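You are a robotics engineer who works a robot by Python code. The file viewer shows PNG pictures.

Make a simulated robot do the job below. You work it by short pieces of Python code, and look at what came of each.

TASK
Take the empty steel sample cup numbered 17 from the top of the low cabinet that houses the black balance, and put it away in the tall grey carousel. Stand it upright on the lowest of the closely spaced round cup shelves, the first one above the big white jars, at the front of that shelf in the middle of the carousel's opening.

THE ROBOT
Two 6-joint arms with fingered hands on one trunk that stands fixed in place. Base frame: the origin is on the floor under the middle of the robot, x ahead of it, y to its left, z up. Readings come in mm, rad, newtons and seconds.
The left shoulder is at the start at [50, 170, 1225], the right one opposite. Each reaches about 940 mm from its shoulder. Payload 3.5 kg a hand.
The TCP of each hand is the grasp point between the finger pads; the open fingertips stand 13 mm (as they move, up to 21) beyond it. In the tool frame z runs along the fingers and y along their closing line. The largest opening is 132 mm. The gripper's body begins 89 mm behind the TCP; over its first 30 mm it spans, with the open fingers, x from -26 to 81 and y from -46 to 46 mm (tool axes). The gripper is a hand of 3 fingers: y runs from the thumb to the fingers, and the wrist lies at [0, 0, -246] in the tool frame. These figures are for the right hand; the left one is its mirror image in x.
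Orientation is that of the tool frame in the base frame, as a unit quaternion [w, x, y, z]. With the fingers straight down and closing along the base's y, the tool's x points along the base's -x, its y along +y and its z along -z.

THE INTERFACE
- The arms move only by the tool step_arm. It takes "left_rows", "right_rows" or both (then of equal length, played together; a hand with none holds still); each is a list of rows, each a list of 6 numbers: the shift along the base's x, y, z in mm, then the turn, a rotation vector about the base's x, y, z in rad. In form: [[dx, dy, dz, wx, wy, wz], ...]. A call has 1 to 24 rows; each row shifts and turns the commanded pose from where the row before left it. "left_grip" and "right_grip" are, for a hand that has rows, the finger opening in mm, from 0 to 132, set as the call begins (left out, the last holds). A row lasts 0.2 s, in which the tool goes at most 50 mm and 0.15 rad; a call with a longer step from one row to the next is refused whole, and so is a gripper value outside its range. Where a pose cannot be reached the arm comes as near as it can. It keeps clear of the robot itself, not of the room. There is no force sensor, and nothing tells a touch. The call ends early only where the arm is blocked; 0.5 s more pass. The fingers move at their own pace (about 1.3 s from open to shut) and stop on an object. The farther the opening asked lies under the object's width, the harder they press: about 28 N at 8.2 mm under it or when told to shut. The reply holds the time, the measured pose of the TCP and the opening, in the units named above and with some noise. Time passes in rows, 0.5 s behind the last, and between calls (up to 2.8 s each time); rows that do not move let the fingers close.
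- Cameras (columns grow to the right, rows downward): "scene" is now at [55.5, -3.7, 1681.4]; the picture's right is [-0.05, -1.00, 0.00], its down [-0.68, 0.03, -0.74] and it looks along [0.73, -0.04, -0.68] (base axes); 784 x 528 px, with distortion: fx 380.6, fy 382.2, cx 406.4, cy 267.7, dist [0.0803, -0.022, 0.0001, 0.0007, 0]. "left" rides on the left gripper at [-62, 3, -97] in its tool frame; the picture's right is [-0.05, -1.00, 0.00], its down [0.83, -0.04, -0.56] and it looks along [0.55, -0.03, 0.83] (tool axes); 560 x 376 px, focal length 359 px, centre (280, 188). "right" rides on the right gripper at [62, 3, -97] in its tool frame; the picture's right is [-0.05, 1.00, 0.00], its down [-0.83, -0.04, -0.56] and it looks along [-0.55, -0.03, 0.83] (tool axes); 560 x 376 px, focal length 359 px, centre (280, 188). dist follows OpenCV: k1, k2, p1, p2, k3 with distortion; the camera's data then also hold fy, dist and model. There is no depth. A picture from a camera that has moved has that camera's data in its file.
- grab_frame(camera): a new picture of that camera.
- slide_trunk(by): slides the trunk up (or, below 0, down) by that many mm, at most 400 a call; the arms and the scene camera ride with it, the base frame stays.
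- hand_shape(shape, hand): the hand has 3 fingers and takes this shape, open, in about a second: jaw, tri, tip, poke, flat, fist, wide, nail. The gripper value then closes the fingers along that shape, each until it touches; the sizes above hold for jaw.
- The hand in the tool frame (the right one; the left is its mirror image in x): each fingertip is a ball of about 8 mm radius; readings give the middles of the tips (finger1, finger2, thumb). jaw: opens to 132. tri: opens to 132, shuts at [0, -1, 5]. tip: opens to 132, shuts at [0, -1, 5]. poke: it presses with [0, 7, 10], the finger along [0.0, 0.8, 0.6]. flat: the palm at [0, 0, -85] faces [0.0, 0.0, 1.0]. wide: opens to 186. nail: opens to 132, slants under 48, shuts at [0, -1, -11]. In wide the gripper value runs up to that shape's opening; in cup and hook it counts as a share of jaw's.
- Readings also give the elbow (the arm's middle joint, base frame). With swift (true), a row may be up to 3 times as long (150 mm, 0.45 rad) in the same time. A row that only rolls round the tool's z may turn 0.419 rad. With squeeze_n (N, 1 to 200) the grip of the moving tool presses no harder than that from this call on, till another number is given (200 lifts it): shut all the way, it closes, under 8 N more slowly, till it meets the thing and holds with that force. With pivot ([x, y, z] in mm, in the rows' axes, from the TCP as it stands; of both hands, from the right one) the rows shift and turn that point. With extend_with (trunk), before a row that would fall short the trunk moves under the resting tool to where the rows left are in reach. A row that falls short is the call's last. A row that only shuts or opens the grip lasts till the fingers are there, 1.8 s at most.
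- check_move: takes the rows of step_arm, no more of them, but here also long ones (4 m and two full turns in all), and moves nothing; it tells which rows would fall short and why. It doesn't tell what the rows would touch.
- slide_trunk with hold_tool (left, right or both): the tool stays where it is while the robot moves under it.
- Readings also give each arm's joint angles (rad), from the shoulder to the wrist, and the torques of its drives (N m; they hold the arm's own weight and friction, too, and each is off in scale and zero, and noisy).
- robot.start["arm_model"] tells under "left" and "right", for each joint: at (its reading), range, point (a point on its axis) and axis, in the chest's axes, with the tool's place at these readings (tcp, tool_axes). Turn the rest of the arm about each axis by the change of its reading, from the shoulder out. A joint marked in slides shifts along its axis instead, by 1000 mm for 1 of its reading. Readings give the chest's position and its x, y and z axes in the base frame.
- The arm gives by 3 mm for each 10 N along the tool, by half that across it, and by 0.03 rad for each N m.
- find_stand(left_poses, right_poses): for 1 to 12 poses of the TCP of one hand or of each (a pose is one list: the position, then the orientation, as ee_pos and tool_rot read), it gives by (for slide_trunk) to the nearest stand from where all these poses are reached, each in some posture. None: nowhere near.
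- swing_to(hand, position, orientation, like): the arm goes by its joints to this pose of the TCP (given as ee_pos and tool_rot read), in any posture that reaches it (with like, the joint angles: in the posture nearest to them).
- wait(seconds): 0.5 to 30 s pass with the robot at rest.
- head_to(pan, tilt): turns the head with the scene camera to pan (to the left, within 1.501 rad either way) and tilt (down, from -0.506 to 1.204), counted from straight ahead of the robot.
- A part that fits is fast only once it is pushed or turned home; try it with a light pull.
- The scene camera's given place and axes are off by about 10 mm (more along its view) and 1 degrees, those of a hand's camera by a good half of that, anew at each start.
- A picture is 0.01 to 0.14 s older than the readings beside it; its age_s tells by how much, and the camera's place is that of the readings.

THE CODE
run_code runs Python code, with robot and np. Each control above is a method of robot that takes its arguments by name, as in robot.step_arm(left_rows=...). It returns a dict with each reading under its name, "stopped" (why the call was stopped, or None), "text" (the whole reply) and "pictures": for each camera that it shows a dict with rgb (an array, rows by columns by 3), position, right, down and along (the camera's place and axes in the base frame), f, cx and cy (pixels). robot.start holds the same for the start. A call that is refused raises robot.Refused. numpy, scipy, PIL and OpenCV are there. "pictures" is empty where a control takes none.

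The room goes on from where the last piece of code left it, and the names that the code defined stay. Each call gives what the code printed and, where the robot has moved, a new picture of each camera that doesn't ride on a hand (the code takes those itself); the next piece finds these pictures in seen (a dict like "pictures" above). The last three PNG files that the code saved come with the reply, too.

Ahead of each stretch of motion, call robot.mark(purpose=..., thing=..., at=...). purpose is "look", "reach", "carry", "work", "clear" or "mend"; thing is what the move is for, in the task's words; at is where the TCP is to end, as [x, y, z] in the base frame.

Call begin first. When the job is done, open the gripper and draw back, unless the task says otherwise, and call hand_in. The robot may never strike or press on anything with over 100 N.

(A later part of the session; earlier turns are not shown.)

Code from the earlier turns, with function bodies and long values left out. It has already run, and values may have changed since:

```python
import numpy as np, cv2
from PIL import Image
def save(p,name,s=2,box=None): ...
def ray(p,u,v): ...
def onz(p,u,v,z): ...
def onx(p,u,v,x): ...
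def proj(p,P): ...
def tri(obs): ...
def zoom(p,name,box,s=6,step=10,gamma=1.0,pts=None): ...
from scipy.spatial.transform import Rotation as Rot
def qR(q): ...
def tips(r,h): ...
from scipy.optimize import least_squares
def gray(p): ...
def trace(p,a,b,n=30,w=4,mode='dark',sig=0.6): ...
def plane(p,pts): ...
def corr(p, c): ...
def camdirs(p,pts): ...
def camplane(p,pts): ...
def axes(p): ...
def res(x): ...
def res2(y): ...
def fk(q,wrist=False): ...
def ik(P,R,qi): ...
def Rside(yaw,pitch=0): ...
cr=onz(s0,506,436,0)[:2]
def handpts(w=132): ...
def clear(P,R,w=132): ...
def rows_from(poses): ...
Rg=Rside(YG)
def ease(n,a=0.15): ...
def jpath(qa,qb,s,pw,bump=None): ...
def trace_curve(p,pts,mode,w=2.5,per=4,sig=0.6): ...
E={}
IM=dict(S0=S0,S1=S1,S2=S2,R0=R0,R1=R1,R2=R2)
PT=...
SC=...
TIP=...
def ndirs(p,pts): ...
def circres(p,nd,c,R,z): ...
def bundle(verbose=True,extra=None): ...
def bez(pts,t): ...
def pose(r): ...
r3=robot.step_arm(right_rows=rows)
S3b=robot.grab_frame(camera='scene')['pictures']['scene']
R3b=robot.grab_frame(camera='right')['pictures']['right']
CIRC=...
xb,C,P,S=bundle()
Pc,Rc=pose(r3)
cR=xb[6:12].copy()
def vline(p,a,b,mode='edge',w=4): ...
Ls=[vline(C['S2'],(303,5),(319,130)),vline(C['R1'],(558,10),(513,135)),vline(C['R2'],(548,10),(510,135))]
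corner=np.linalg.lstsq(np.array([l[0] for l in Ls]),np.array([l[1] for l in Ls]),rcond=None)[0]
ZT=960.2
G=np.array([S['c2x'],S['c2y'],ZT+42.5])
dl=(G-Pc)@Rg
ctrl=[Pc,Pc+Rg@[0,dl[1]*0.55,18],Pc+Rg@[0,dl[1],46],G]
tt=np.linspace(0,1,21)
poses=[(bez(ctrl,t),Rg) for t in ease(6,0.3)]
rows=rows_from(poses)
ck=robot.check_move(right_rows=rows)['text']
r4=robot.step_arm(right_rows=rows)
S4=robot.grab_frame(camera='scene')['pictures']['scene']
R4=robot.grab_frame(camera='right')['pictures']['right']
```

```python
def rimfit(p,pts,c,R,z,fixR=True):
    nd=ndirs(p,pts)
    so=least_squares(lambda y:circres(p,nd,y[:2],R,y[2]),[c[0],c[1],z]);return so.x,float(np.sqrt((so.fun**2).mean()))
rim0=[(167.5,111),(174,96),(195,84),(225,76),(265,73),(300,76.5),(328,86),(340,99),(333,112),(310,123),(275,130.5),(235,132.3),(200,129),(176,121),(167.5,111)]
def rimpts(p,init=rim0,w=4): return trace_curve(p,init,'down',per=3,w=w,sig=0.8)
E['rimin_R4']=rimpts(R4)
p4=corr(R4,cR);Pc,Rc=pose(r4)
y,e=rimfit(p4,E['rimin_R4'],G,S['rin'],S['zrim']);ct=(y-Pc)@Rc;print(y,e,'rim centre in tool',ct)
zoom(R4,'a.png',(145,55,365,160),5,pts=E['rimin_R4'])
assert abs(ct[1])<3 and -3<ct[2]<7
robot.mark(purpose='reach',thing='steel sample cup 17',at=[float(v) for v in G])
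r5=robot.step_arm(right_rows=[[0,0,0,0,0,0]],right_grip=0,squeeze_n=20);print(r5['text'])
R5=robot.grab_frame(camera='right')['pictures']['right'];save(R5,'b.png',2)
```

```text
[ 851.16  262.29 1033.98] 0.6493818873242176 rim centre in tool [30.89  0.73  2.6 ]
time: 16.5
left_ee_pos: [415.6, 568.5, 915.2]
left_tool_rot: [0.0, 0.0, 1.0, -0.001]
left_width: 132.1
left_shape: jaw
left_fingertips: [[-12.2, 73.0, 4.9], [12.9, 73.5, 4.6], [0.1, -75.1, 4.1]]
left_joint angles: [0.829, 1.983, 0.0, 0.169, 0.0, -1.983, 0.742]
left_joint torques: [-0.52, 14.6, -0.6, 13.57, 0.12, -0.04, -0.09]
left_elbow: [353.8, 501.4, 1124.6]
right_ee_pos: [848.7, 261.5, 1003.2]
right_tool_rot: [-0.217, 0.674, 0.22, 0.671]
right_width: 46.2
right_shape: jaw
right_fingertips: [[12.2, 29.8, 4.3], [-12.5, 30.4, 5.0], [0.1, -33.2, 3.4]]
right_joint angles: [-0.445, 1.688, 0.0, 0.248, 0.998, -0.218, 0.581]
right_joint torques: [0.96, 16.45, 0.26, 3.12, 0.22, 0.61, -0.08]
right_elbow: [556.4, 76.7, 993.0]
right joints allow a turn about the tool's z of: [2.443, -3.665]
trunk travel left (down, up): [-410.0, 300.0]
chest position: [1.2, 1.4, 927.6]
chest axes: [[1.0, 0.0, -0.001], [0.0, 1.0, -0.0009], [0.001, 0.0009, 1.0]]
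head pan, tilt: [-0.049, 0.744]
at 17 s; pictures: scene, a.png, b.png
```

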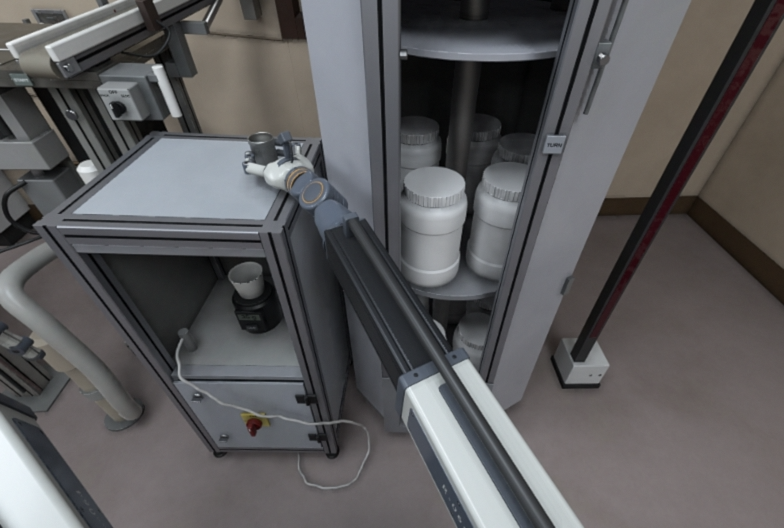

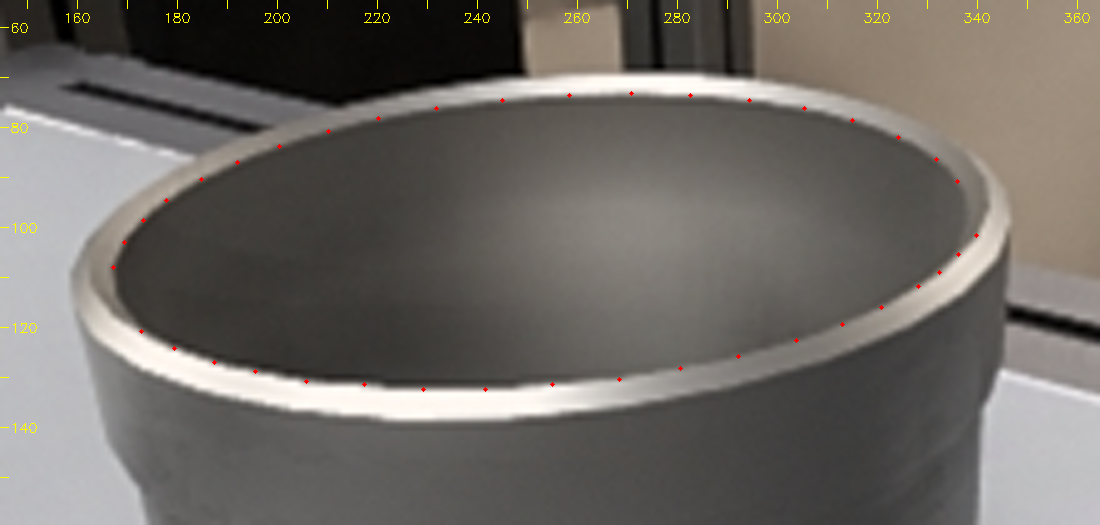

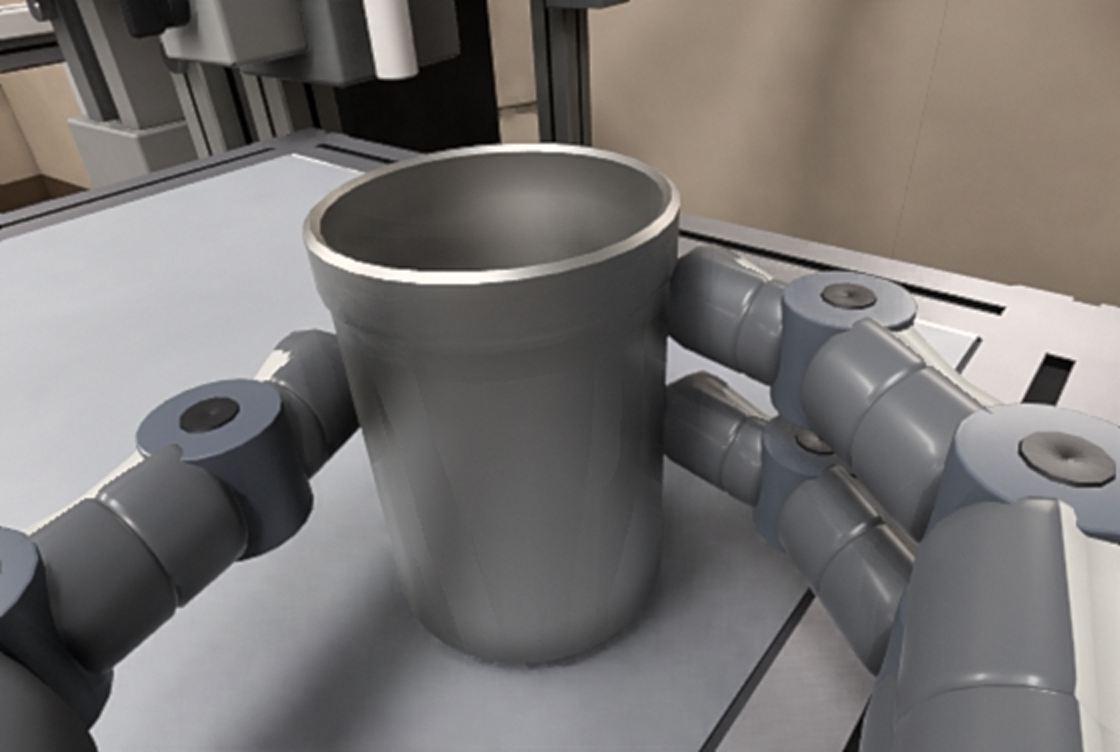

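```python
from scipy.interpolate import CubicSpline, PchipInterpolator
ax=np.array([S['carx'],S['cary']])
o,d=ray(C['S2'],473.5,12);print('column y at axis x',onx(C['S2'],473.5,12,1019))
for uv in ((517,109),(504,104),(530,104)):
    X=onz(C['S1'],*uv,1409.5);print('other cup',X,S['Rs']-np.linalg.norm(X[:2]-ax))
OM=(P['plLi'][:2]+P['plRi'][:2])/2;e=P['plLo'][:2]-P['plRo'][:2];YI=np.degrees(np.arctan2(-e[0],e[1]));print('opening middle',OM,'yaw',YI)
YI=-6.0;Ri=Rside(YI);u=Ri[:,2]
ZG=r5['right_ee_pos'][2];ZP=ZG+S['z1t']+0.4-ZT;ZC=ZP+7;print('place z',ZP,'carry z',ZC)
entry=np.r_[OM,ZC]+u*15
LP=np.array([[690,32],corner,corner+[300,-25],[1100,90],[870,110],[730,-22],[684.5,-18.4]],np.float32)
RP=np.array([[663,-252],[705,-256],[800,-470],cr,[645,-320],[650,-260]],np.float32)
def held():
    Pn=[[x,y,z] for x in (-28,28) for (y,z) in ((42,13),(-42,13),(50,-14),(-50,-14),(66,-60),(-66,-60),(46,-90),(-46,-90),(46,-138),(-46,-138))]
    Pn+=[[0,26*np.cos(a),26*np.sin(a)+2] for a in np.linspace(0,np.pi,9)]
    Pn+=[[x,y,z] for x in (-45,45) for y in (-45,45) for z in (-200,-290)]
    return np.array(Pn,float)
def clear2(Pp,R):
    X=Pp+held()@R.T
    return [round(min(-cv2.pointPolygonTest(pg,(float(a),float(b)),True) for a,b,_ in X)) for pg in (LP,RP)]+[round(np.linalg.norm(X[:,:2]-ax,axis=1).min()-S['Rs'])]
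Pc,Rc=pose(r5)
W=np.array([[*Pc,36],[Pc[0]-6,Pc[1]-2,Pc[2]+30,36],[775,228,1085,33],[670,160,1155,25],[615,55,1215,14],[612,-60,1252,3],[645,-123,ZC-0.5,-4],[*entry,YI]])
sl=np.r_[0,np.cumsum(np.linalg.norm(np.diff(W[:,:3],axis=0),axis=1))]
sp=CubicSpline(sl,W,bc_type='natural');spz=PchipInterpolator(sl,W)
def at(t):
    a=sp(t);b=spz(t);return np.array([a[0],a[1],b[2]]),Rside(b[3])
poses=[at(t*sl[-1]) for t in ease(22,0.18)]
rows=rows_from(poses);q=np.array(r5['right_joint angles'])
for (Pp,R),r in zip(poses[1:],rows):
    q,c=ik(Pp+[0,0,297.5],R,q);print(Pp,q,clear2(Pp,R),round(np.linalg.norm(r[:3])))
print(robot.check_move(right_rows=rows)['text'])
```

```text
column y at axis x [1019.   -186.23 1220.88]
other cup [ 783.22 -242.62 1409.5 ] 32.34306040214784
other cup [ 809.59 -224.41 1409.5 ] 61.934354844354175
other cup [ 806.88 -273.41 1409.5 ] 45.382441003409156
opening middle [ 673.84 -135.14] yaw -5.399981333300303
place z 1254.9228854896594 carry z 1261.9228854896594
[ 846.97  261.05 1016.93] [-0.45  1.7   0.    0.25  0.94 -0.22  0.64] [36, 307, 127] 14
[ 842.39  259.37 1033.87] [-0.45  1.73  0.    0.25  0.85 -0.24  0.73] [37, 306, 127] 18
[ 829.82  253.85 1050.32] [-0.45  1.76  0.    0.24  0.75 -0.25  0.84] [40, 303, 129] 21
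[ 806.41  242.99 1067.09] [-0.46  1.79  0.    0.21  0.58 -0.26  1.01] [44, 302, 133] 31
[ 776.76  228.85 1083.97] [-0.47  1.83  0.    0.18  0.39 -0.28  1.19] [51, 303, 140] 37
[ 748.29  214.84 1101.08] [-0.48  1.87  0.    0.16  0.22 -0.31  1.36] [56, 309, 150] 36
[ 722.31  200.72 1117.46] [-0.5   1.92  0.    0.14  0.07 -0.35  1.5 ] [61, 318, 160] 34
[ 698.77  185.4  1133.33] [-0.51  1.96  0.    0.11 -0.06 -0.39  1.62] [63, 327, 170] 32
[ 677.64  167.78 1148.92] [-0.52  2.01  0.    0.1  -0.15 -0.45  1.71] [63, 326, 172] 32
[ 658.88  146.82 1164.56] [-0.52  2.06  0.    0.08 -0.23 -0.5   1.77] [66, 316, 172] 32
[ 642.62  122.53 1180.48] [-0.52  2.12  0.    0.07 -0.28 -0.56  1.81] [58, 296, 169] 33
[ 629.06   95.67 1195.88] [-0.5   2.17  0.    0.06 -0.33 -0.62  1.84] [45, 275, 165] 34
[ 618.44   67.01 1209.89] [-0.48  2.22  0.    0.05 -0.35 -0.68  1.85] [48, 254, 159] 34
[ 610.97   37.3  1222.14] [-0.45  2.26  0.    0.04 -0.36 -0.72  1.85] [51, 233, 153] 33
[ 607.03    6.74 1233.76] [-0.41  2.3   0.    0.04 -0.37 -0.76  1.84] [52, 212, 146] 33
[ 607.07  -24.94 1243.95] [-0.36  2.33  0.    0.04 -0.36 -0.79  1.83] [50, 187, 137] 33
[ 611.58  -57.97 1251.64] [-0.3   2.35  0.    0.04 -0.35 -0.8   1.82] [55, 156, 124] 34
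[ 621.42  -91.42 1257.41] [-0.24  2.35  0.    0.05 -0.35 -0.81  1.82] [59, 122, 106] 35
[ 637.56 -116.8  1260.98] [-0.2   2.33  0.    0.06 -0.36 -0.8   1.83] [65, 94, 85] 30
[ 657.22 -129.21 1261.67] [-0.17  2.31  0.    0.08 -0.37 -0.77  1.84] [70, 78, 63] 23
[ 675.48 -134.25 1261.88] [-0.16  2.28  0.    0.09 -0.38 -0.75  1.86] [67, 70, 45] 19
[ 688.75 -136.71 1261.92] [-0.15  2.27  0.    0.1  -0.39 -0.74  1.86] [67, 67, 31] 14
every row is in reach
right fingertips at the last pose, as now bent (base frame): [[692.0, -168.0, 1274.0], [692.0, -168.0, 1250.0], [697.0, -106.0, 1262.0]]
at 17 s; pictures: scene
```

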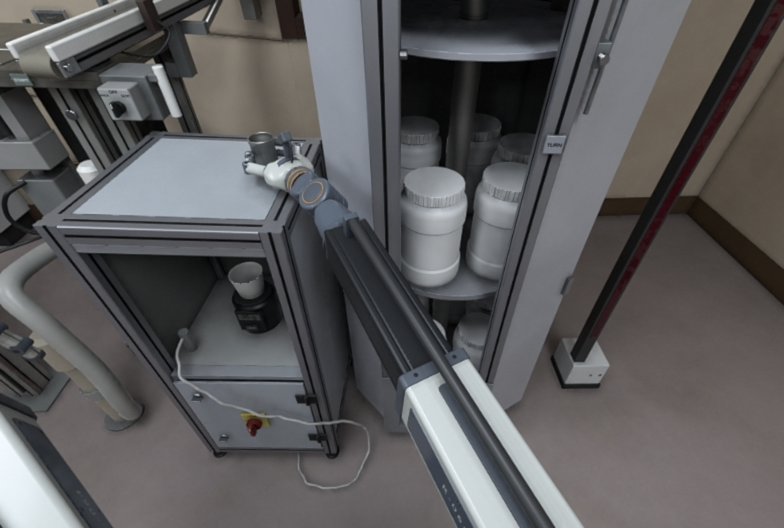

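```python
robot.mark(purpose='carry',thing='steel sample cup 17',at=[float(v) for v in entry])
r6=robot.step_arm(right_rows=rows);print(r6['text'])
S6=robot.grab_frame(camera='scene')['pictures']['scene']
R6=robot.grab_frame(camera='right')['pictures']['right']
zoom(S6,'a.png',(385,0,625,150),6);save(R6,'b.png',2)
```

```text
time: 21.4
left_ee_pos: [415.5, 568.1, 915.5]
left_tool_rot: [0.0, 0.0, 1.0, 0.0]
left_width: 132.1
left_shape: jaw
left_fingertips: [[-12.2, 73.0, 4.9], [12.9, 73.5, 4.6], [0.1, -75.1, 4.1]]
left_joint angles: [0.829, 1.983, 0.0, 0.169, 0.0, -1.983, 0.742]
left_joint torques: [-0.37, 14.37, -0.63, 13.83, 0.03, -0.11, -0.07]
left_elbow: [353.8, 501.4, 1124.6]
right_ee_pos: [690.9, -138.2, 1264.4]
right_tool_rot: [0.037, 0.708, -0.035, 0.705]
right_width: 45.7
right_shape: jaw
right_fingertips: [[12.2, 29.8, 4.3], [-12.5, 30.4, 5.0], [0.1, -33.2, 3.4]]
right_joint angles: [-0.143, 2.276, 0.0, 0.103, -0.367, -0.742, 1.843]
right_joint torques: [0.89, 11.47, 0.31, 17.33, -0.42, 1.54, 0.04]
right_elbow: [368.9, -124.8, 1205.3]
right joints allow a turn about the tool's z of: [1.047, -4.887]
trunk travel left (down, up): [-410.0, 300.0]
chest position: [1.0, 1.1, 927.6]
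chest axes: [[1.0, 0.0, -0.0008], [0.0, 1.0, -0.0005], [0.0008, 0.0005, 1.0]]
head pan, tilt: [-0.049, 0.744]
at 21 s; pictures: scene, a.png, b.png
```

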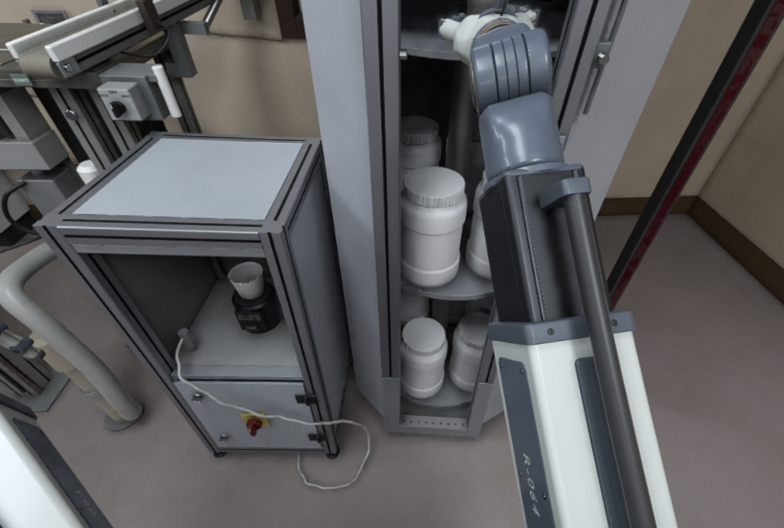

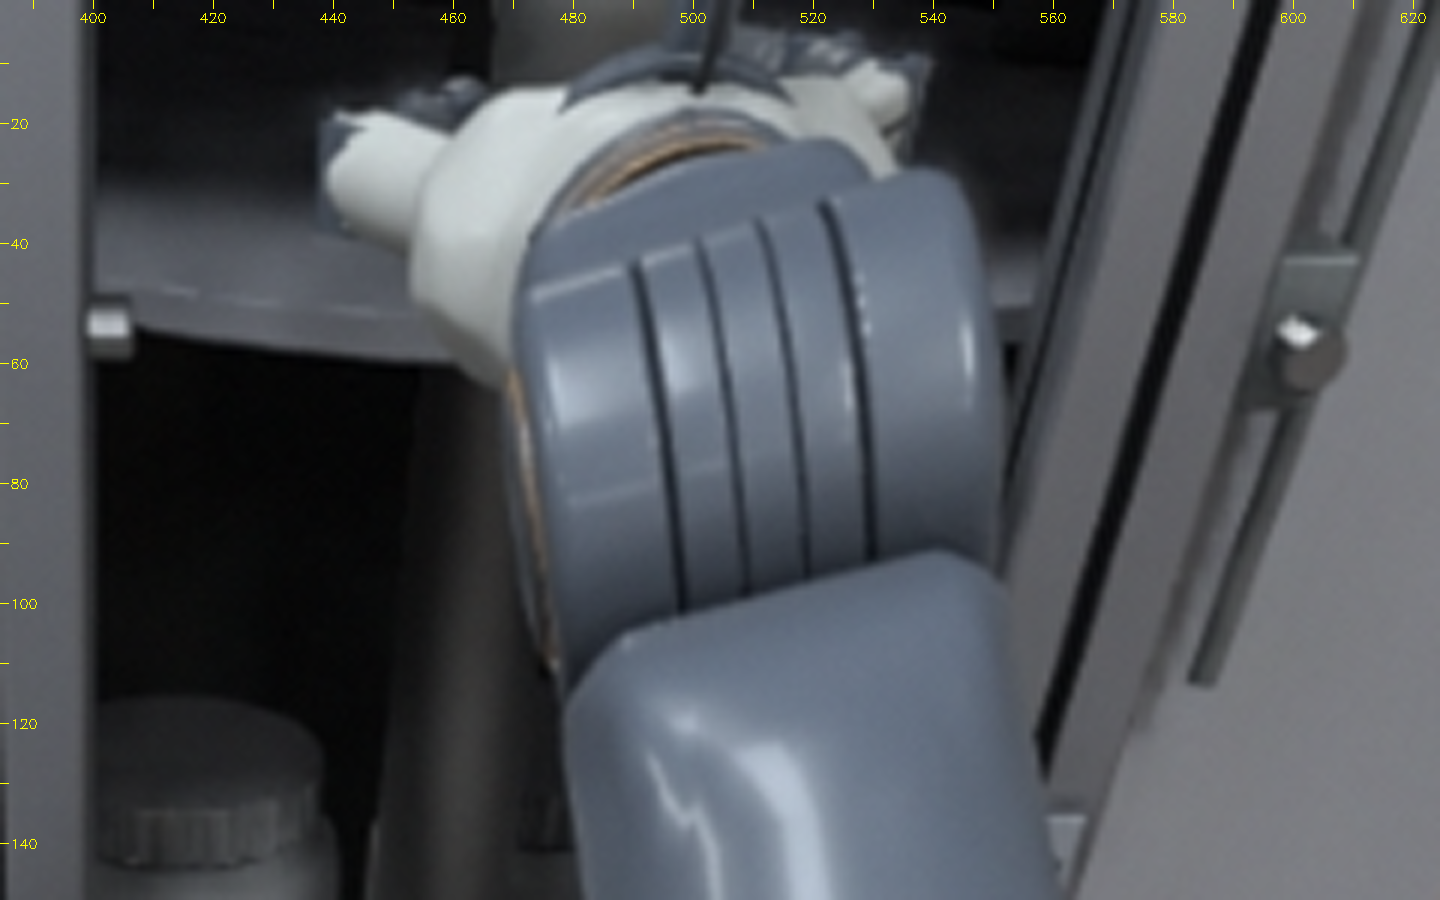

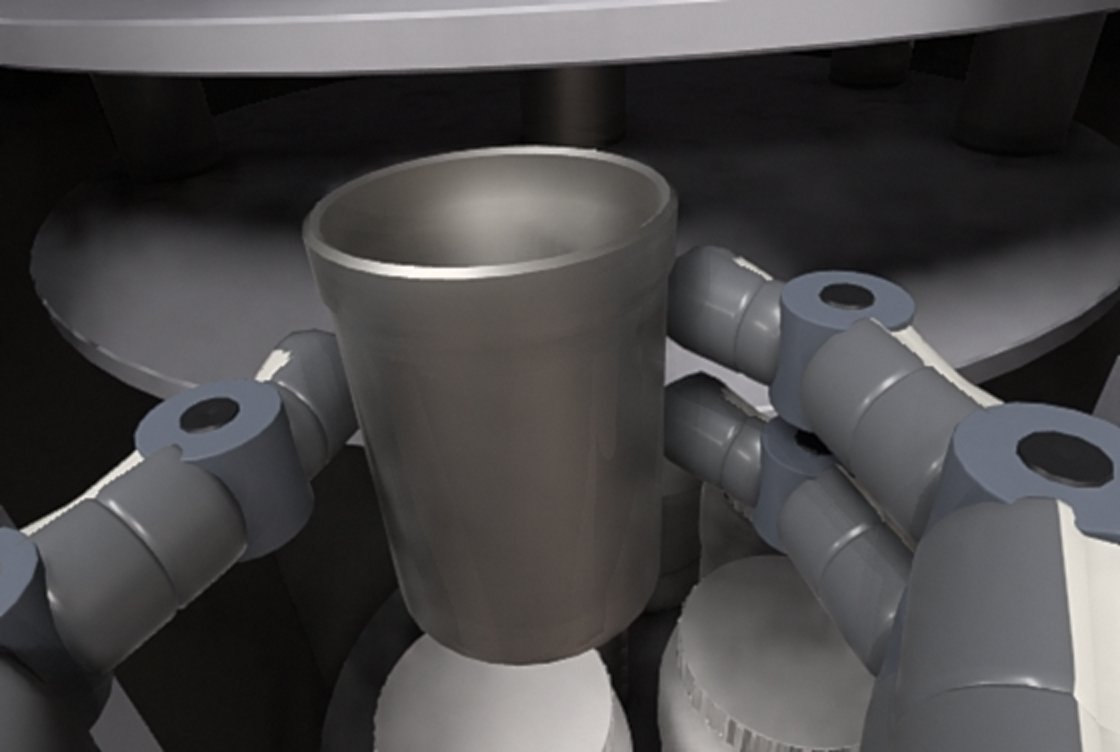

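```python
p6=corr(R6,cR)
def circ(c,R,z,a0=0,a1=360,n=180):
    a=np.radians(np.linspace(a0,a1,n));return np.c_[c[0]+R*np.cos(a),c[1]+R*np.sin(a),np.full(n,z)]
pts=np.vstack([proj(p6,circ(ax,S['Rs'],S[k],*rg)) for k,rg in (('z1t',(0,360)),('z1b',(100,250)),('z2b',(130,215,60)),('z2t',(130,215,60)))])
zoom(R6,'a.png',(0,0,560,260),3,step=20,gamma=0.55,pts=pts)
zoom(R6,'b.png',(0,0,290,240),5,gamma=0.55)
zoom(R6,'c.png',(290,0,560,240),5,gamma=0.55)
```

```text
at 21 s; pictures: a.png, b.png, c.png
```

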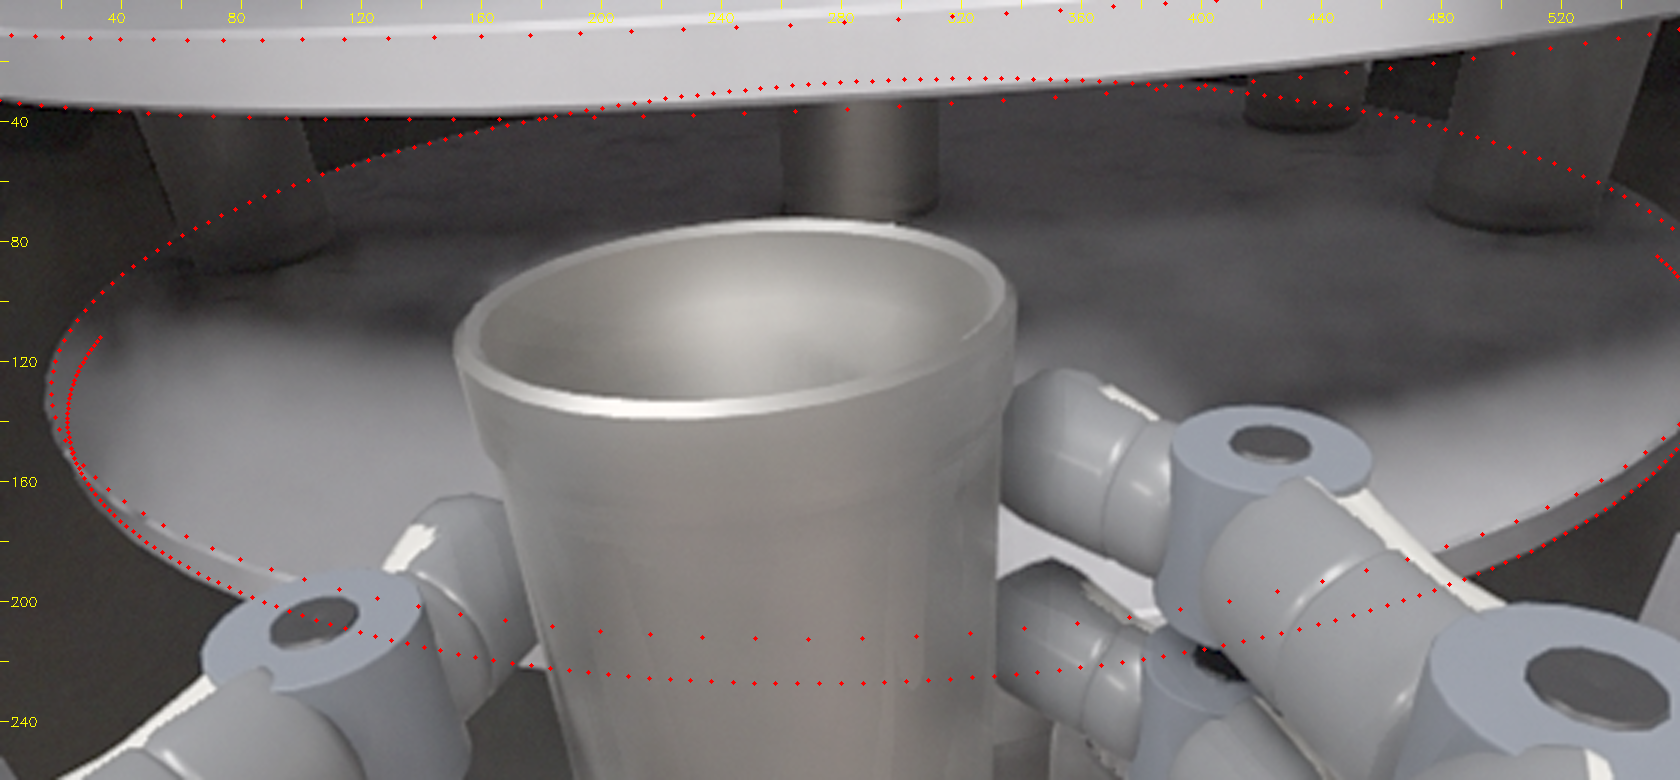

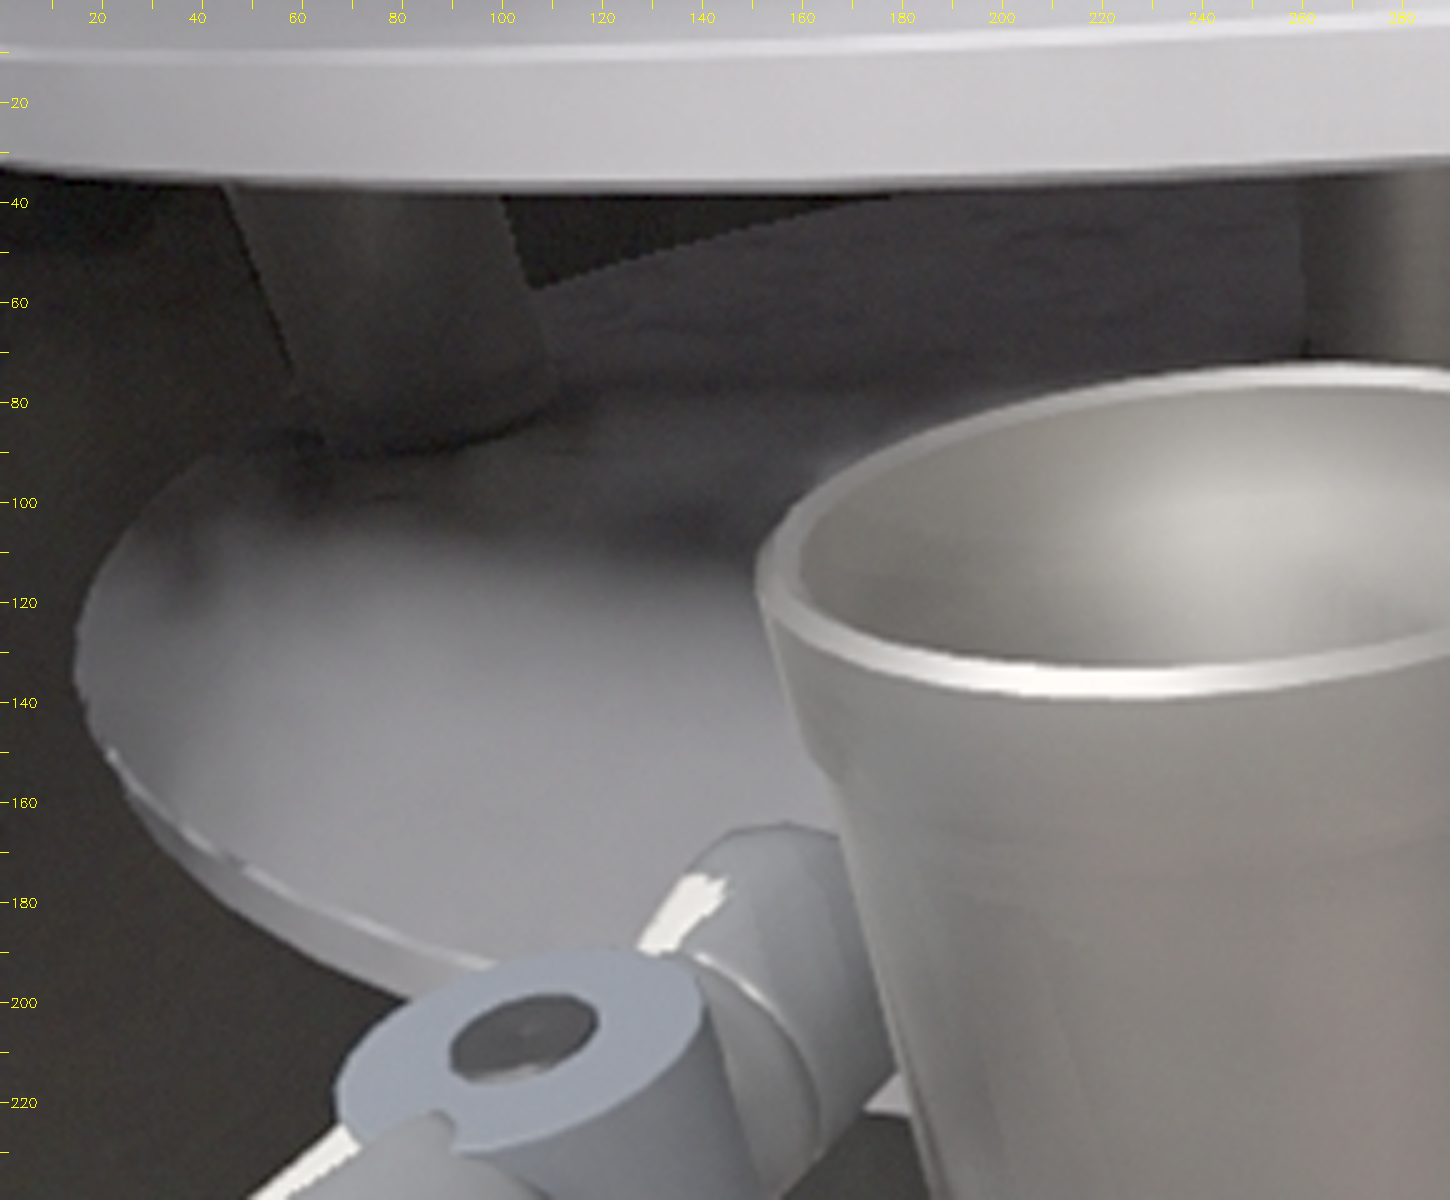

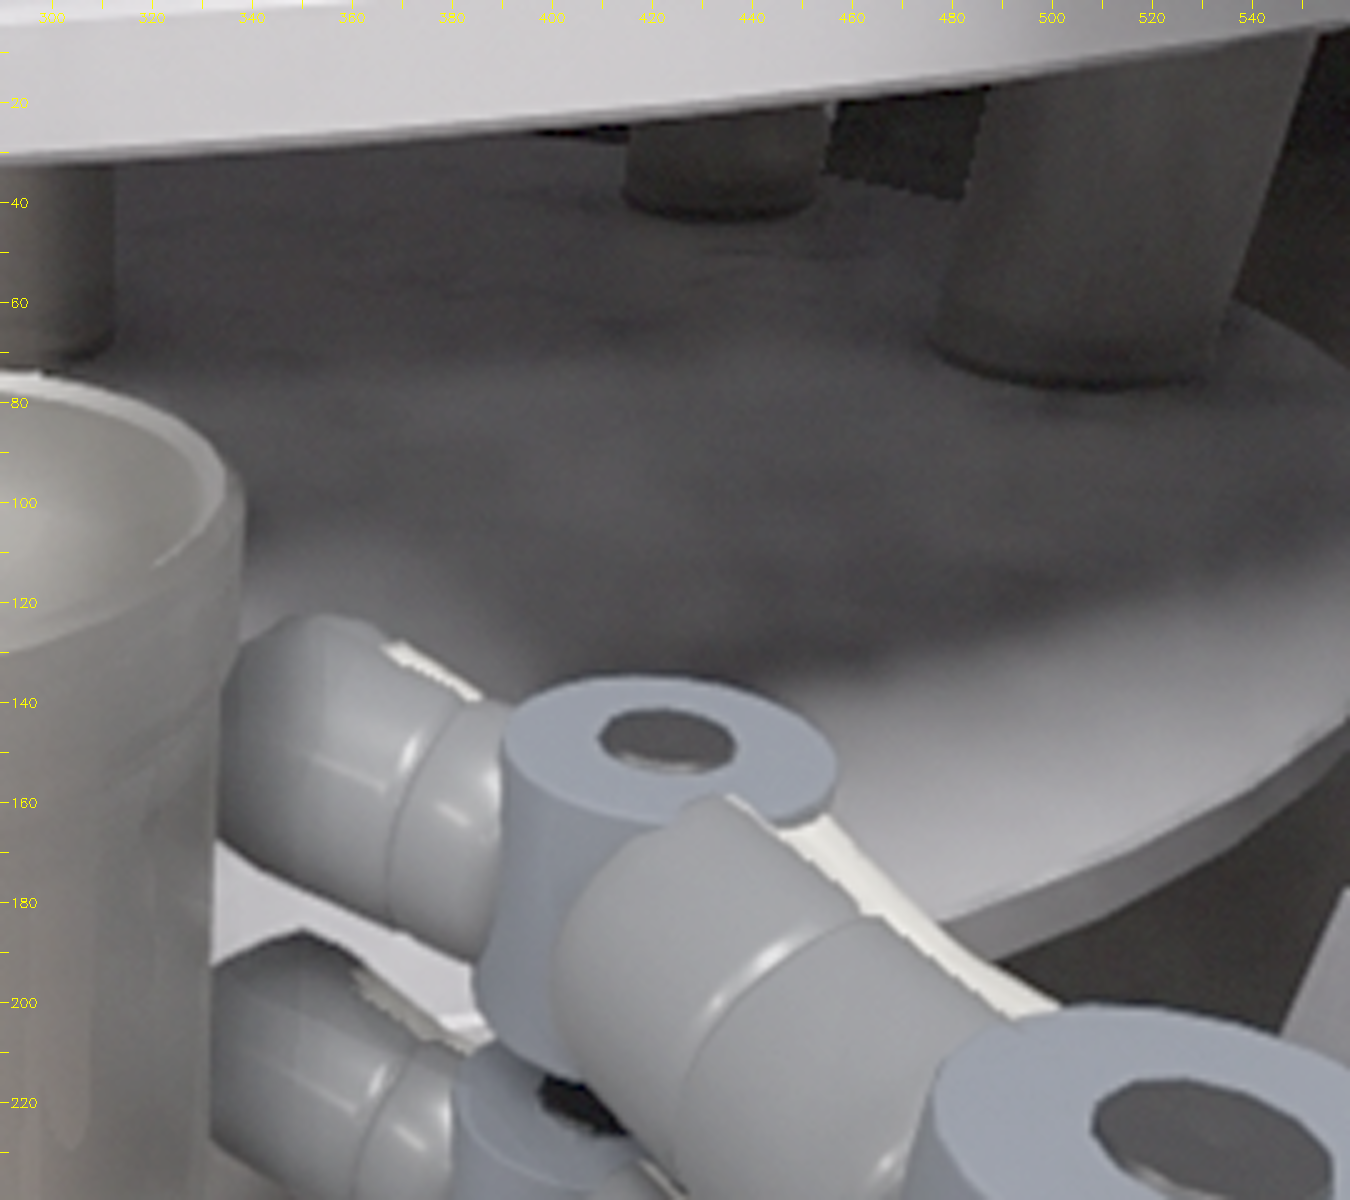

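```python
IM['R6']=R6;IM['R4']=R4
PT['BL']['R4']=(145.3,75.7)
CIRC.append(('R4',E['rimin_R4'],'c2','rin','zrim',1.0))
e2b=trace_curve(R6,[(5,33.5),(60,37),(120,38.3),(180,37.7),(260,34.3),(340,29.7),(420,23),(480,16.7),(550,6)],'down',per=2,w=3)
e2t=trace_curve(R6,[(10,9.5),(60,11),(120,10),(180,8.5),(260,5)],'bright',per=2,w=3)
e1b=np.array([(33,169),(48,181.5),(65,192),(80,198.5),(177,222),(492,190),(510,183),(535,170),(555,154)])
e1t=np.array([(21.5,149.5),(26.5,157.5),(38,166.3),(50,174),(70,183.5),(88,190),(490,180.5),(510,172),(535,159),(557,144),(14.5,130),(20,111),(35,96),(115,54.5),(145,46),(170,40),(470,37),(545,64)])
CIRC+=[('R6',e2b,'car','Rs','z2b',1.0),('R6',e2t,'car','Rs','z2t',1.0),('R6',e1b,'car','Rs','z1b',1.0),('R6',e1t,'car','Rs','z1t',1.0)]
xb,C,P,S=bundle()
SC.update(S);cS=xb[:6].copy();cR=xb[6:12].copy();ax=np.array([S['carx'],S['cary']])
p6=C['R6'];Pc,Rc=pose(r6)
rim1=[(u-7.5,v+2) for u,v in rim0]
for nm,p,r in (('R5',corr(R5,cR),r5),('R6',p6,r6)):
    pts=rimpts(p,rim1);Pq,Rq=pose(r);y,e=rimfit(p,pts,Pq,S['rin'],Pq[2]+31);print(nm,y,e,(y-Pq)@Rq)
for uv in ((504,76.7),(86,88),(433,43)):
    X=onz(p6,*uv,S['z1t']+1);dv=X[:2]-p6['position'][:2];X=X[:2]+dv/np.linalg.norm(dv)*23.5;print(X,'from rim',S['Rs']-np.linalg.norm(X-ax))
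print(Rot.from_matrix(Rc@Ri.T).as_rotvec()*1000,Rot.from_matrix(pose(r5)[1]@Rg.T).as_rotvec()*1000)
```

```text
cost 59.30313157866743 S [ 0.47  0.35 -0.58] [-3.8   1.81  8.66] R [0.41 0.15 0.25] [ 6.8  -3.18  1.39]
{'prior': 0.8, 'pose': 0.3, 'vert': 0.4, 'tip': 0.7, 'BL': 0.6, 'FL': 0.4, 'FR': 0.3, 'BR': 0.9, 'gFRf': 0.0, 'gFRs': 0.1, 'gFLs': 0.2, 'gFLf': 0.2, 'gBLs': 0.3, 'gBLb': 0.2, 'turn': 0.4, 'rod': 0.1, 'knob': 0.1, 'sens': 0.1, 'off': 0.1, 'dotL': 0.4, 'dotR': 0.0, 'plLo': 0.3, 'plLi': 0.1, 'plRi': 0.9, 'plRo': 0.1, 'S1z1bRs': 0.2, 'S2z1bRs': 0.2, 'S1z1tRs': 0.5, 'S2z1tRs': 0.3, 'S1z2bRs': 0.3, 'S1z2tRs': 0.4, 'S1zrimrin': 0.5, 'S1zbotrb': 0.2, 'S2zrimrin': 0.3, 'S2zbotrb': 0.5, 'R2zrimrin': 0.7, 'R2zbotrb': 0.4, 'R2zrimrout': 0.8, 'R0zj2Rs': 0.3, 'S0zj2Rs': 0.2, 'R3zrimrout': 0.9, 'R3zbotrb': 0.3, 'S3zrimrin': 0.6, 'S3zbotrb': 0.3, 'R4zrimrin': 0.6, 'R6z2bRs': 0.6, 'R6z2tRs': 0.3, 'R6z1bRs': 0.3, 'R6z1tRs': 0.6, 'flat': 0.1, 'cupon': 0.7}
BL [1007.91  549.59  960.4 ]
FL [685.66 570.57 960.3 ]
FR [661.21 232.22 960.32]
BR [984.   209.16 960.22]
gFRf [639.53 229.83 962.61]
gFRs [656.43 211.12 961.93]
gFLs [685.06 591.93 959.65]
gFLf [665.86 574.73 959.38]
gBLs [1008.31  568.18  960.12]
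gBLb [1024.17  549.33  960.53]
turn [ 658.36 -273.45 1100.42]
rod [ 678.02 -318.53 1140.92]
knob [ 650.88 -305.12 1224.14]
sens [ 696.05  -25.52 1224.3 ]
off [ 998.47  601.49 1066.  ]
dotL [697.27 -34.27  82.36]
dotR [ 677.06 -237.71   85.68]
plLo [690.51  32.73 369.19]
plLi [684.86 -18.1  373.2 ]
plRi [ 662.94 -251.62  372.47]
plRo [ 658.9  -293.36  368.19]
{'carx': (1018.5, 2.6), 'cary': (-186.1, 1.1), 'Rs': (275.4, 1.5), 'z1b': (1201.9, 1.2), 'z1t': (1212.0, 1.2), 'z2b': (1301.1, 1.1), 'z2t': (1310.9, 1.1), 'cupx': (753.4, 1.5), 'cupy': (257.4, 1.0), 'rin': (23.4, 0.2), 'rout': (25.9, 0.3), 'rb': (23.7, 0.5), 'zrim': (1032.9, 1.2), 'zbot': (961.4, 1.4), 'zj2': (656.2, 3.7), 'c2x': (851.9, 1.5), 'c2y': (261.9, 1.0)}
dz 250.63902863693704 0.9698399782771988
R5 [ 850.43  263.62 1033.25] 0.6020451232070119 [30.07 -0.62  2.49]
R6 [ 694.09 -137.45 1292.92] 1.3055922983832213 [28.54 -0.98  2.98]
[ 941.11 -401.25] from rim 46.73579699250371
[1022.68   46.27] from rim 43.05434156409754
[1098.23 -399.78] from rim 47.29213240018831
[-2.6   4.38  2.9 ] [-5.35  2.72 -0.02]
at 21 s; pictures: none, as the robot has not moved
```

```python
CT=np.array([790.7,-148.5])
T=np.r_[CT,0]-Ri@[0,-0.8,2.7];T[2]=S['z1t']+0.4+42.9
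print('target',T,'from rim',S['Rs']-np.linalg.norm(CT-ax))
A=np.r_[T[:2],1263.3]
poses=[(Pc+(A-Pc)*t,Ri) for t in ease(7,0.4)]+[(np.r_[T[:2],T[2]+3.5],Ri),(T,Ri)]
rows=rows_from(poses);print(np.array(rows)[:,:3])
ck=robot.check_move(right_rows=rows)['text'];assert 'every row is in reach' in ck
robot.mark(purpose='carry',thing='steel sample cup 17',at=[float(v) for v in T])
r7=robot.step_arm(right_rows=rows);print(r7['text'])
R7=robot.grab_frame(camera='right')['pictures']['right']
S7=robot.grab_frame(camera='scene')['pictures']['scene']
p7=corr(R7,cR)
zoom(R7,'a.png',(0,0,560,376),2,step=50,gamma=0.7,pts=np.vstack([proj(p7,circ(ax,S['Rs'],S[k],*rg)) for k,rg in (('z1t',(60,280)),('z2b',(155,190,40)))]))
zoom(S7,'b.png',(385,0,625,150),5)
```

```text
target [ 787.93 -149.01 1255.3 ] from rim 44.56979789329725
[[ 8.17 -0.91 -0.09]
 [12.97 -1.45 -0.15]
 [17.77 -1.98 -0.2 ]
 [19.21 -2.14 -0.22]
 [17.77 -1.98 -0.2 ]
 [12.97 -1.45 -0.15]
 [ 8.17 -0.91 -0.09]
 [ 0.    0.   -4.5 ]
 [ 0.    0.   -3.5 ]]
time: 23.5
left_ee_pos: [415.6, 568.1, 915.5]
left_tool_rot: [0.0, 0.0, 1.0, 0.0]
left_width: 132.1
left_shape: jaw
left_fingertips: [[-12.2, 73.0, 4.9], [12.9, 73.5, 4.6], [0.1, -75.1, 4.1]]
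left_joint angles: [0.829, 1.983, 0.0, 0.169, 0.0, -1.983, 0.742]
left_joint torques: [-0.45, 15.14, -0.43, 13.45, 0.07, -0.09, -0.12]
left_elbow: [353.8, 501.4, 1124.6]
right_ee_pos: [789.1, -146.5, 1254.9]
right_tool_rot: [0.037, 0.707, -0.035, 0.705]
right_width: 45.7
right_shape: jaw
right_fingertips: [[12.2, 29.8, 4.3], [-12.5, 30.4, 5.0], [-0.6, -30.9, 4.1]]
right_joint angles: [-0.096, 2.159, 0.0, 0.175, -0.344, -0.62, 1.852]
right_joint torques: [0.65, 13.28, 0.4, 15.03, -0.24, 1.25, -0.01]
right_elbow: [460.0, -130.4, 1202.7]
right joints allow a turn about the tool's z of: [1.047, -4.887]
trunk travel left (down, up): [-410.0, 300.0]
chest position: [1.1, 1.1, 927.6]
chest axes: [[1.0, 0.0, -0.0009], [0.0, 1.0, -0.0005], [0.0009, 0.0005, 1.0]]
head pan, tilt: [-0.049, 0.744]
at 23 s; pictures: scene, a.png, b.png
```

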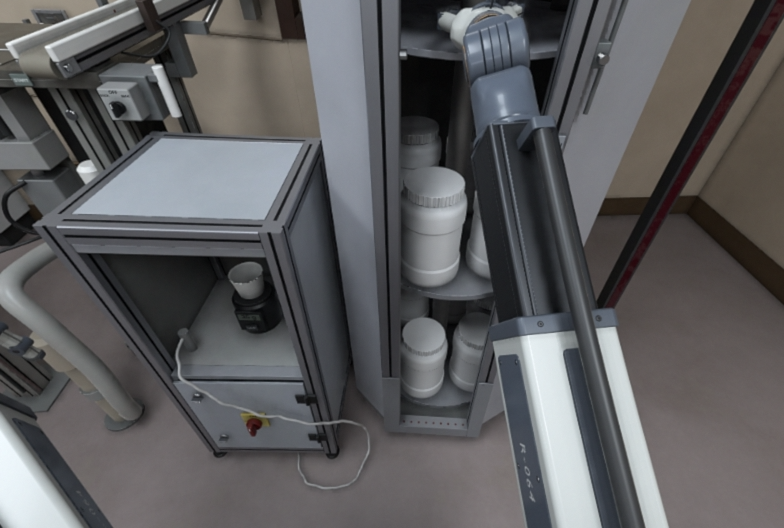

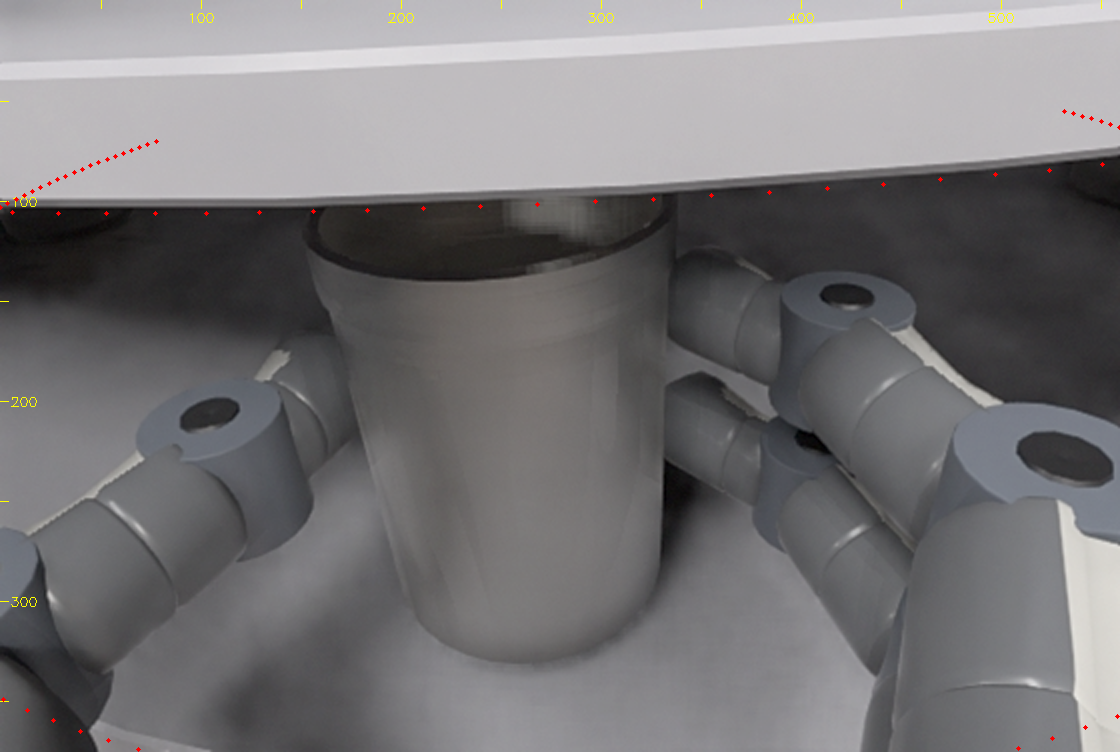

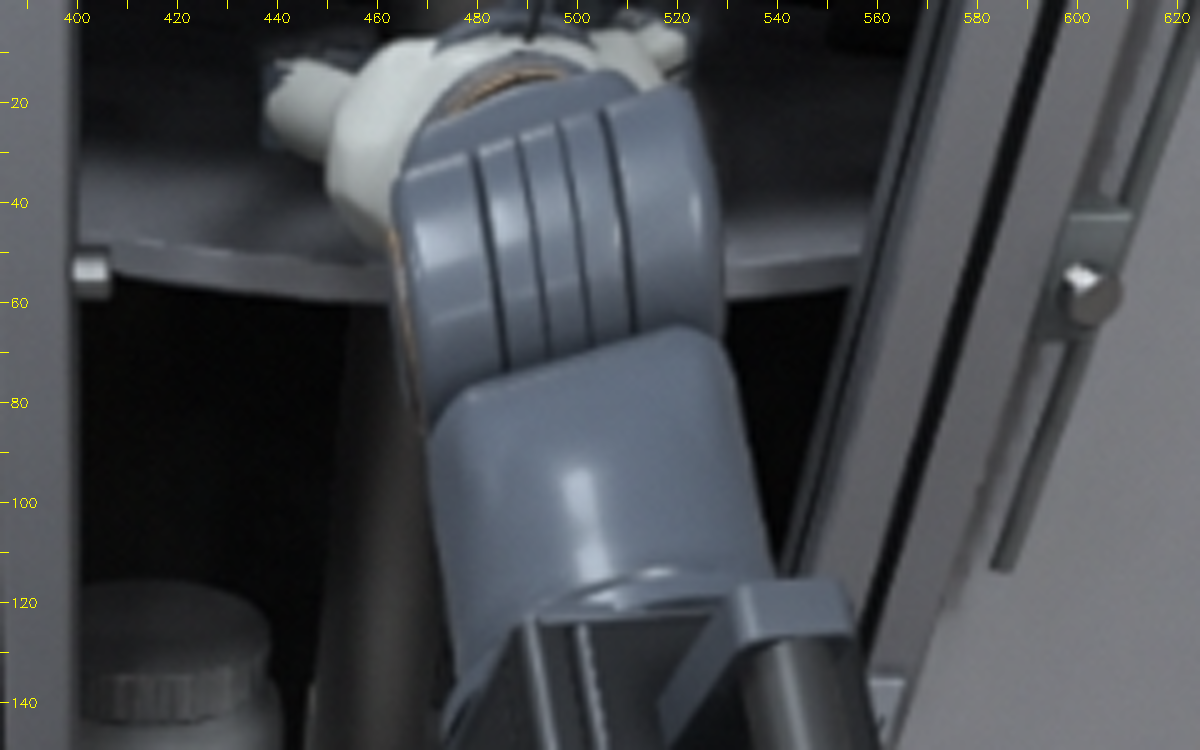

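```python
ims=[]
for p in (R5,R6,R7):
    im=p['rgb'][270:350,190:350];ims.append(cv2.resize(im,None,fx=5,fy=5,interpolation=cv2.INTER_CUBIC))
Image.fromarray(np.vstack(ims)).save('a.png')
for p in (R5,R6,R7):
    b=trace_curve(p,[(235,325),(250,330),(268,331),(285,328.5)],'up',per=3,w=4);t=trace_curve(p,[(205,139),(225,140.5),(250,139.5)],'edge',per=3,w=2.5)
    print(b[:,1].mean(),t[:,1].mean())
e=trace_curve(R7,[(5,103),(100,103),(200,101),(300,97),(400,90),(500,81)],'down',per=2,w=4)
print(circres(p7,ndirs(R7,e),ax,S['Rs'],S['z2b']))
for uv in ((50,361),(100,374)): X=onz(p7,*uv,S['z1t']);print(np.linalg.norm(X[:2]-ax)-S['Rs'])
```

```text
332.41703779979673 141.35541332644843
330.91862751260845 138.57703957807834
330.7237637048113 140.09095976803417
[-6.82 -7.19 -7.45 -7.81 -7.28]
-2.0537368348034875
-2.4031521670096936
at 23 s; pictures: a.png
```

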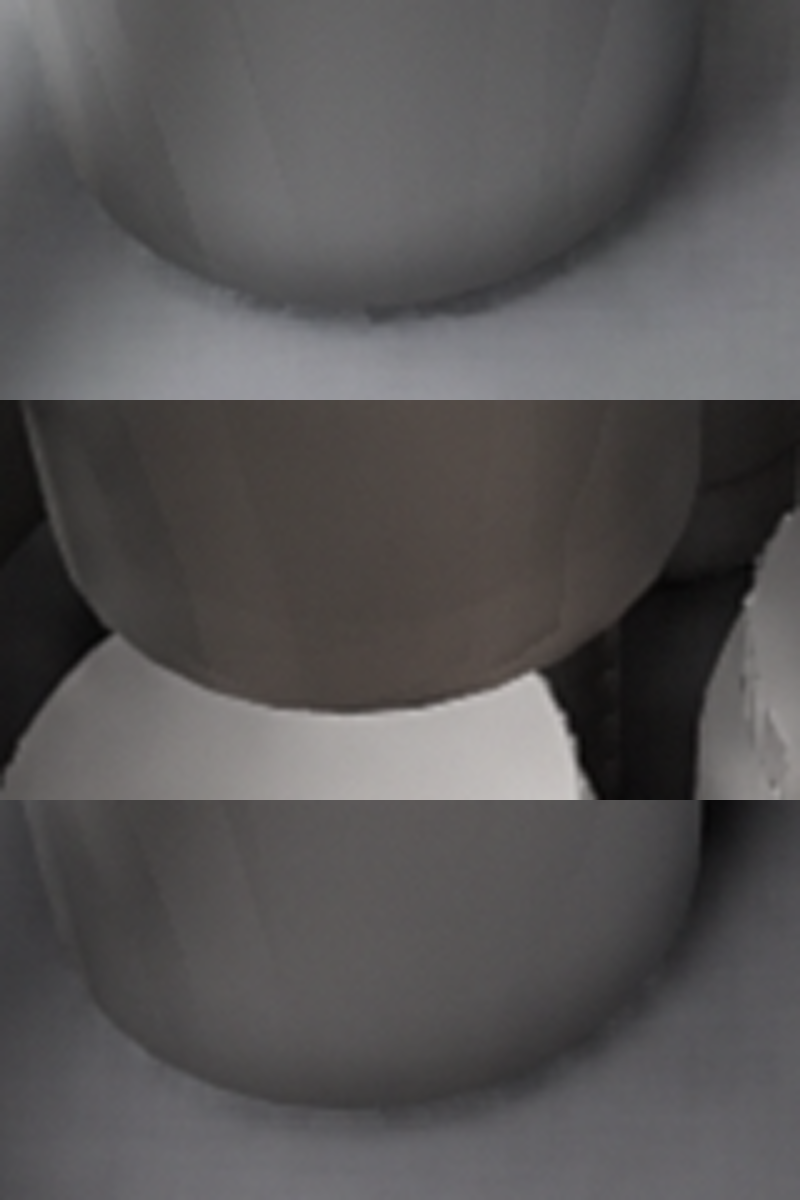

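```python
Pc,Rc=pose(r7);B=Pc-u*165
poses=[(Pc+(B-Pc)*t,Ri) for t in ease(8,0.35)]
rows=[[0.]*6]+rows_from(poses)
ck=robot.check_move(right_rows=rows)['text'];print(ck);assert 'every row is in reach' in ck
robot.mark(purpose='clear',thing='steel sample cup 17',at=[float(v) for v in B])
r8=robot.step_arm(right_rows=rows,right_grip=82);print(r8['text'])
R8=robot.grab_frame(camera='right')['pictures']['right']
S8=robot.grab_frame(camera='scene')['pictures']['scene']
p8=corr(R8,cR)
save(R8,'a.png',2)
zoom(R8,'b.png',(210,20,350,190),6,gamma=0.7)
zoom(S8,'c.png',(385,0,625,150),5)
```

```text
every row is in reach
right fingertips at the last pose, as now bent (base frame): [[625.0, -161.0, 1265.0], [625.0, -161.0, 1241.0], [631.0, -100.0, 1253.0]]
time: 26.7
left_ee_pos: [415.3, 568.2, 915.5]
left_tool_rot: [0.0, 0.0, 1.0, 0.0]
left_width: 132.1
left_shape: jaw
left_fingertips: [[-12.2, 73.0, 4.9], [12.9, 73.5, 4.6], [0.1, -75.1, 4.1]]
left_joint angles: [0.829, 1.983, 0.0, 0.169, 0.0, -1.984, 0.742]
left_joint torques: [0.01, 15.09, -0.4, 13.77, 0.1, -0.01, -0.08]
left_elbow: [353.8, 501.4, 1124.6]
right_ee_pos: [622.9, -130.1, 1254.8]
right_tool_rot: [0.036, 0.707, -0.034, 0.705]
right_width: 79.5
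right_shape: jaw
right_fingertips: [[12.1, 48.1, 5.2], [-11.9, 49.7, 5.0], [-0.2, -50.4, 4.0]]
right_joint angles: [-0.192, 2.351, 0.0, 0.047, -0.405, -0.826, 1.852]
right_joint torques: [1.35, 8.87, 0.1, 17.66, -0.15, 0.97, -0.07]
right_elbow: [305.6, -119.0, 1183.8]
right joints allow a turn about the tool's z of: [1.047, -4.887]
trunk travel left (down, up): [-410.0, 300.0]
chest position: [0.8, 1.1, 927.6]
chest axes: [[1.0, 0.0, -0.0006], [0.0, 1.0, -0.0006], [0.0006, 0.0006, 1.0]]
head pan, tilt: [-0.049, 0.744]
at 27 s; pictures: scene, a.png, b.png, c.png
```

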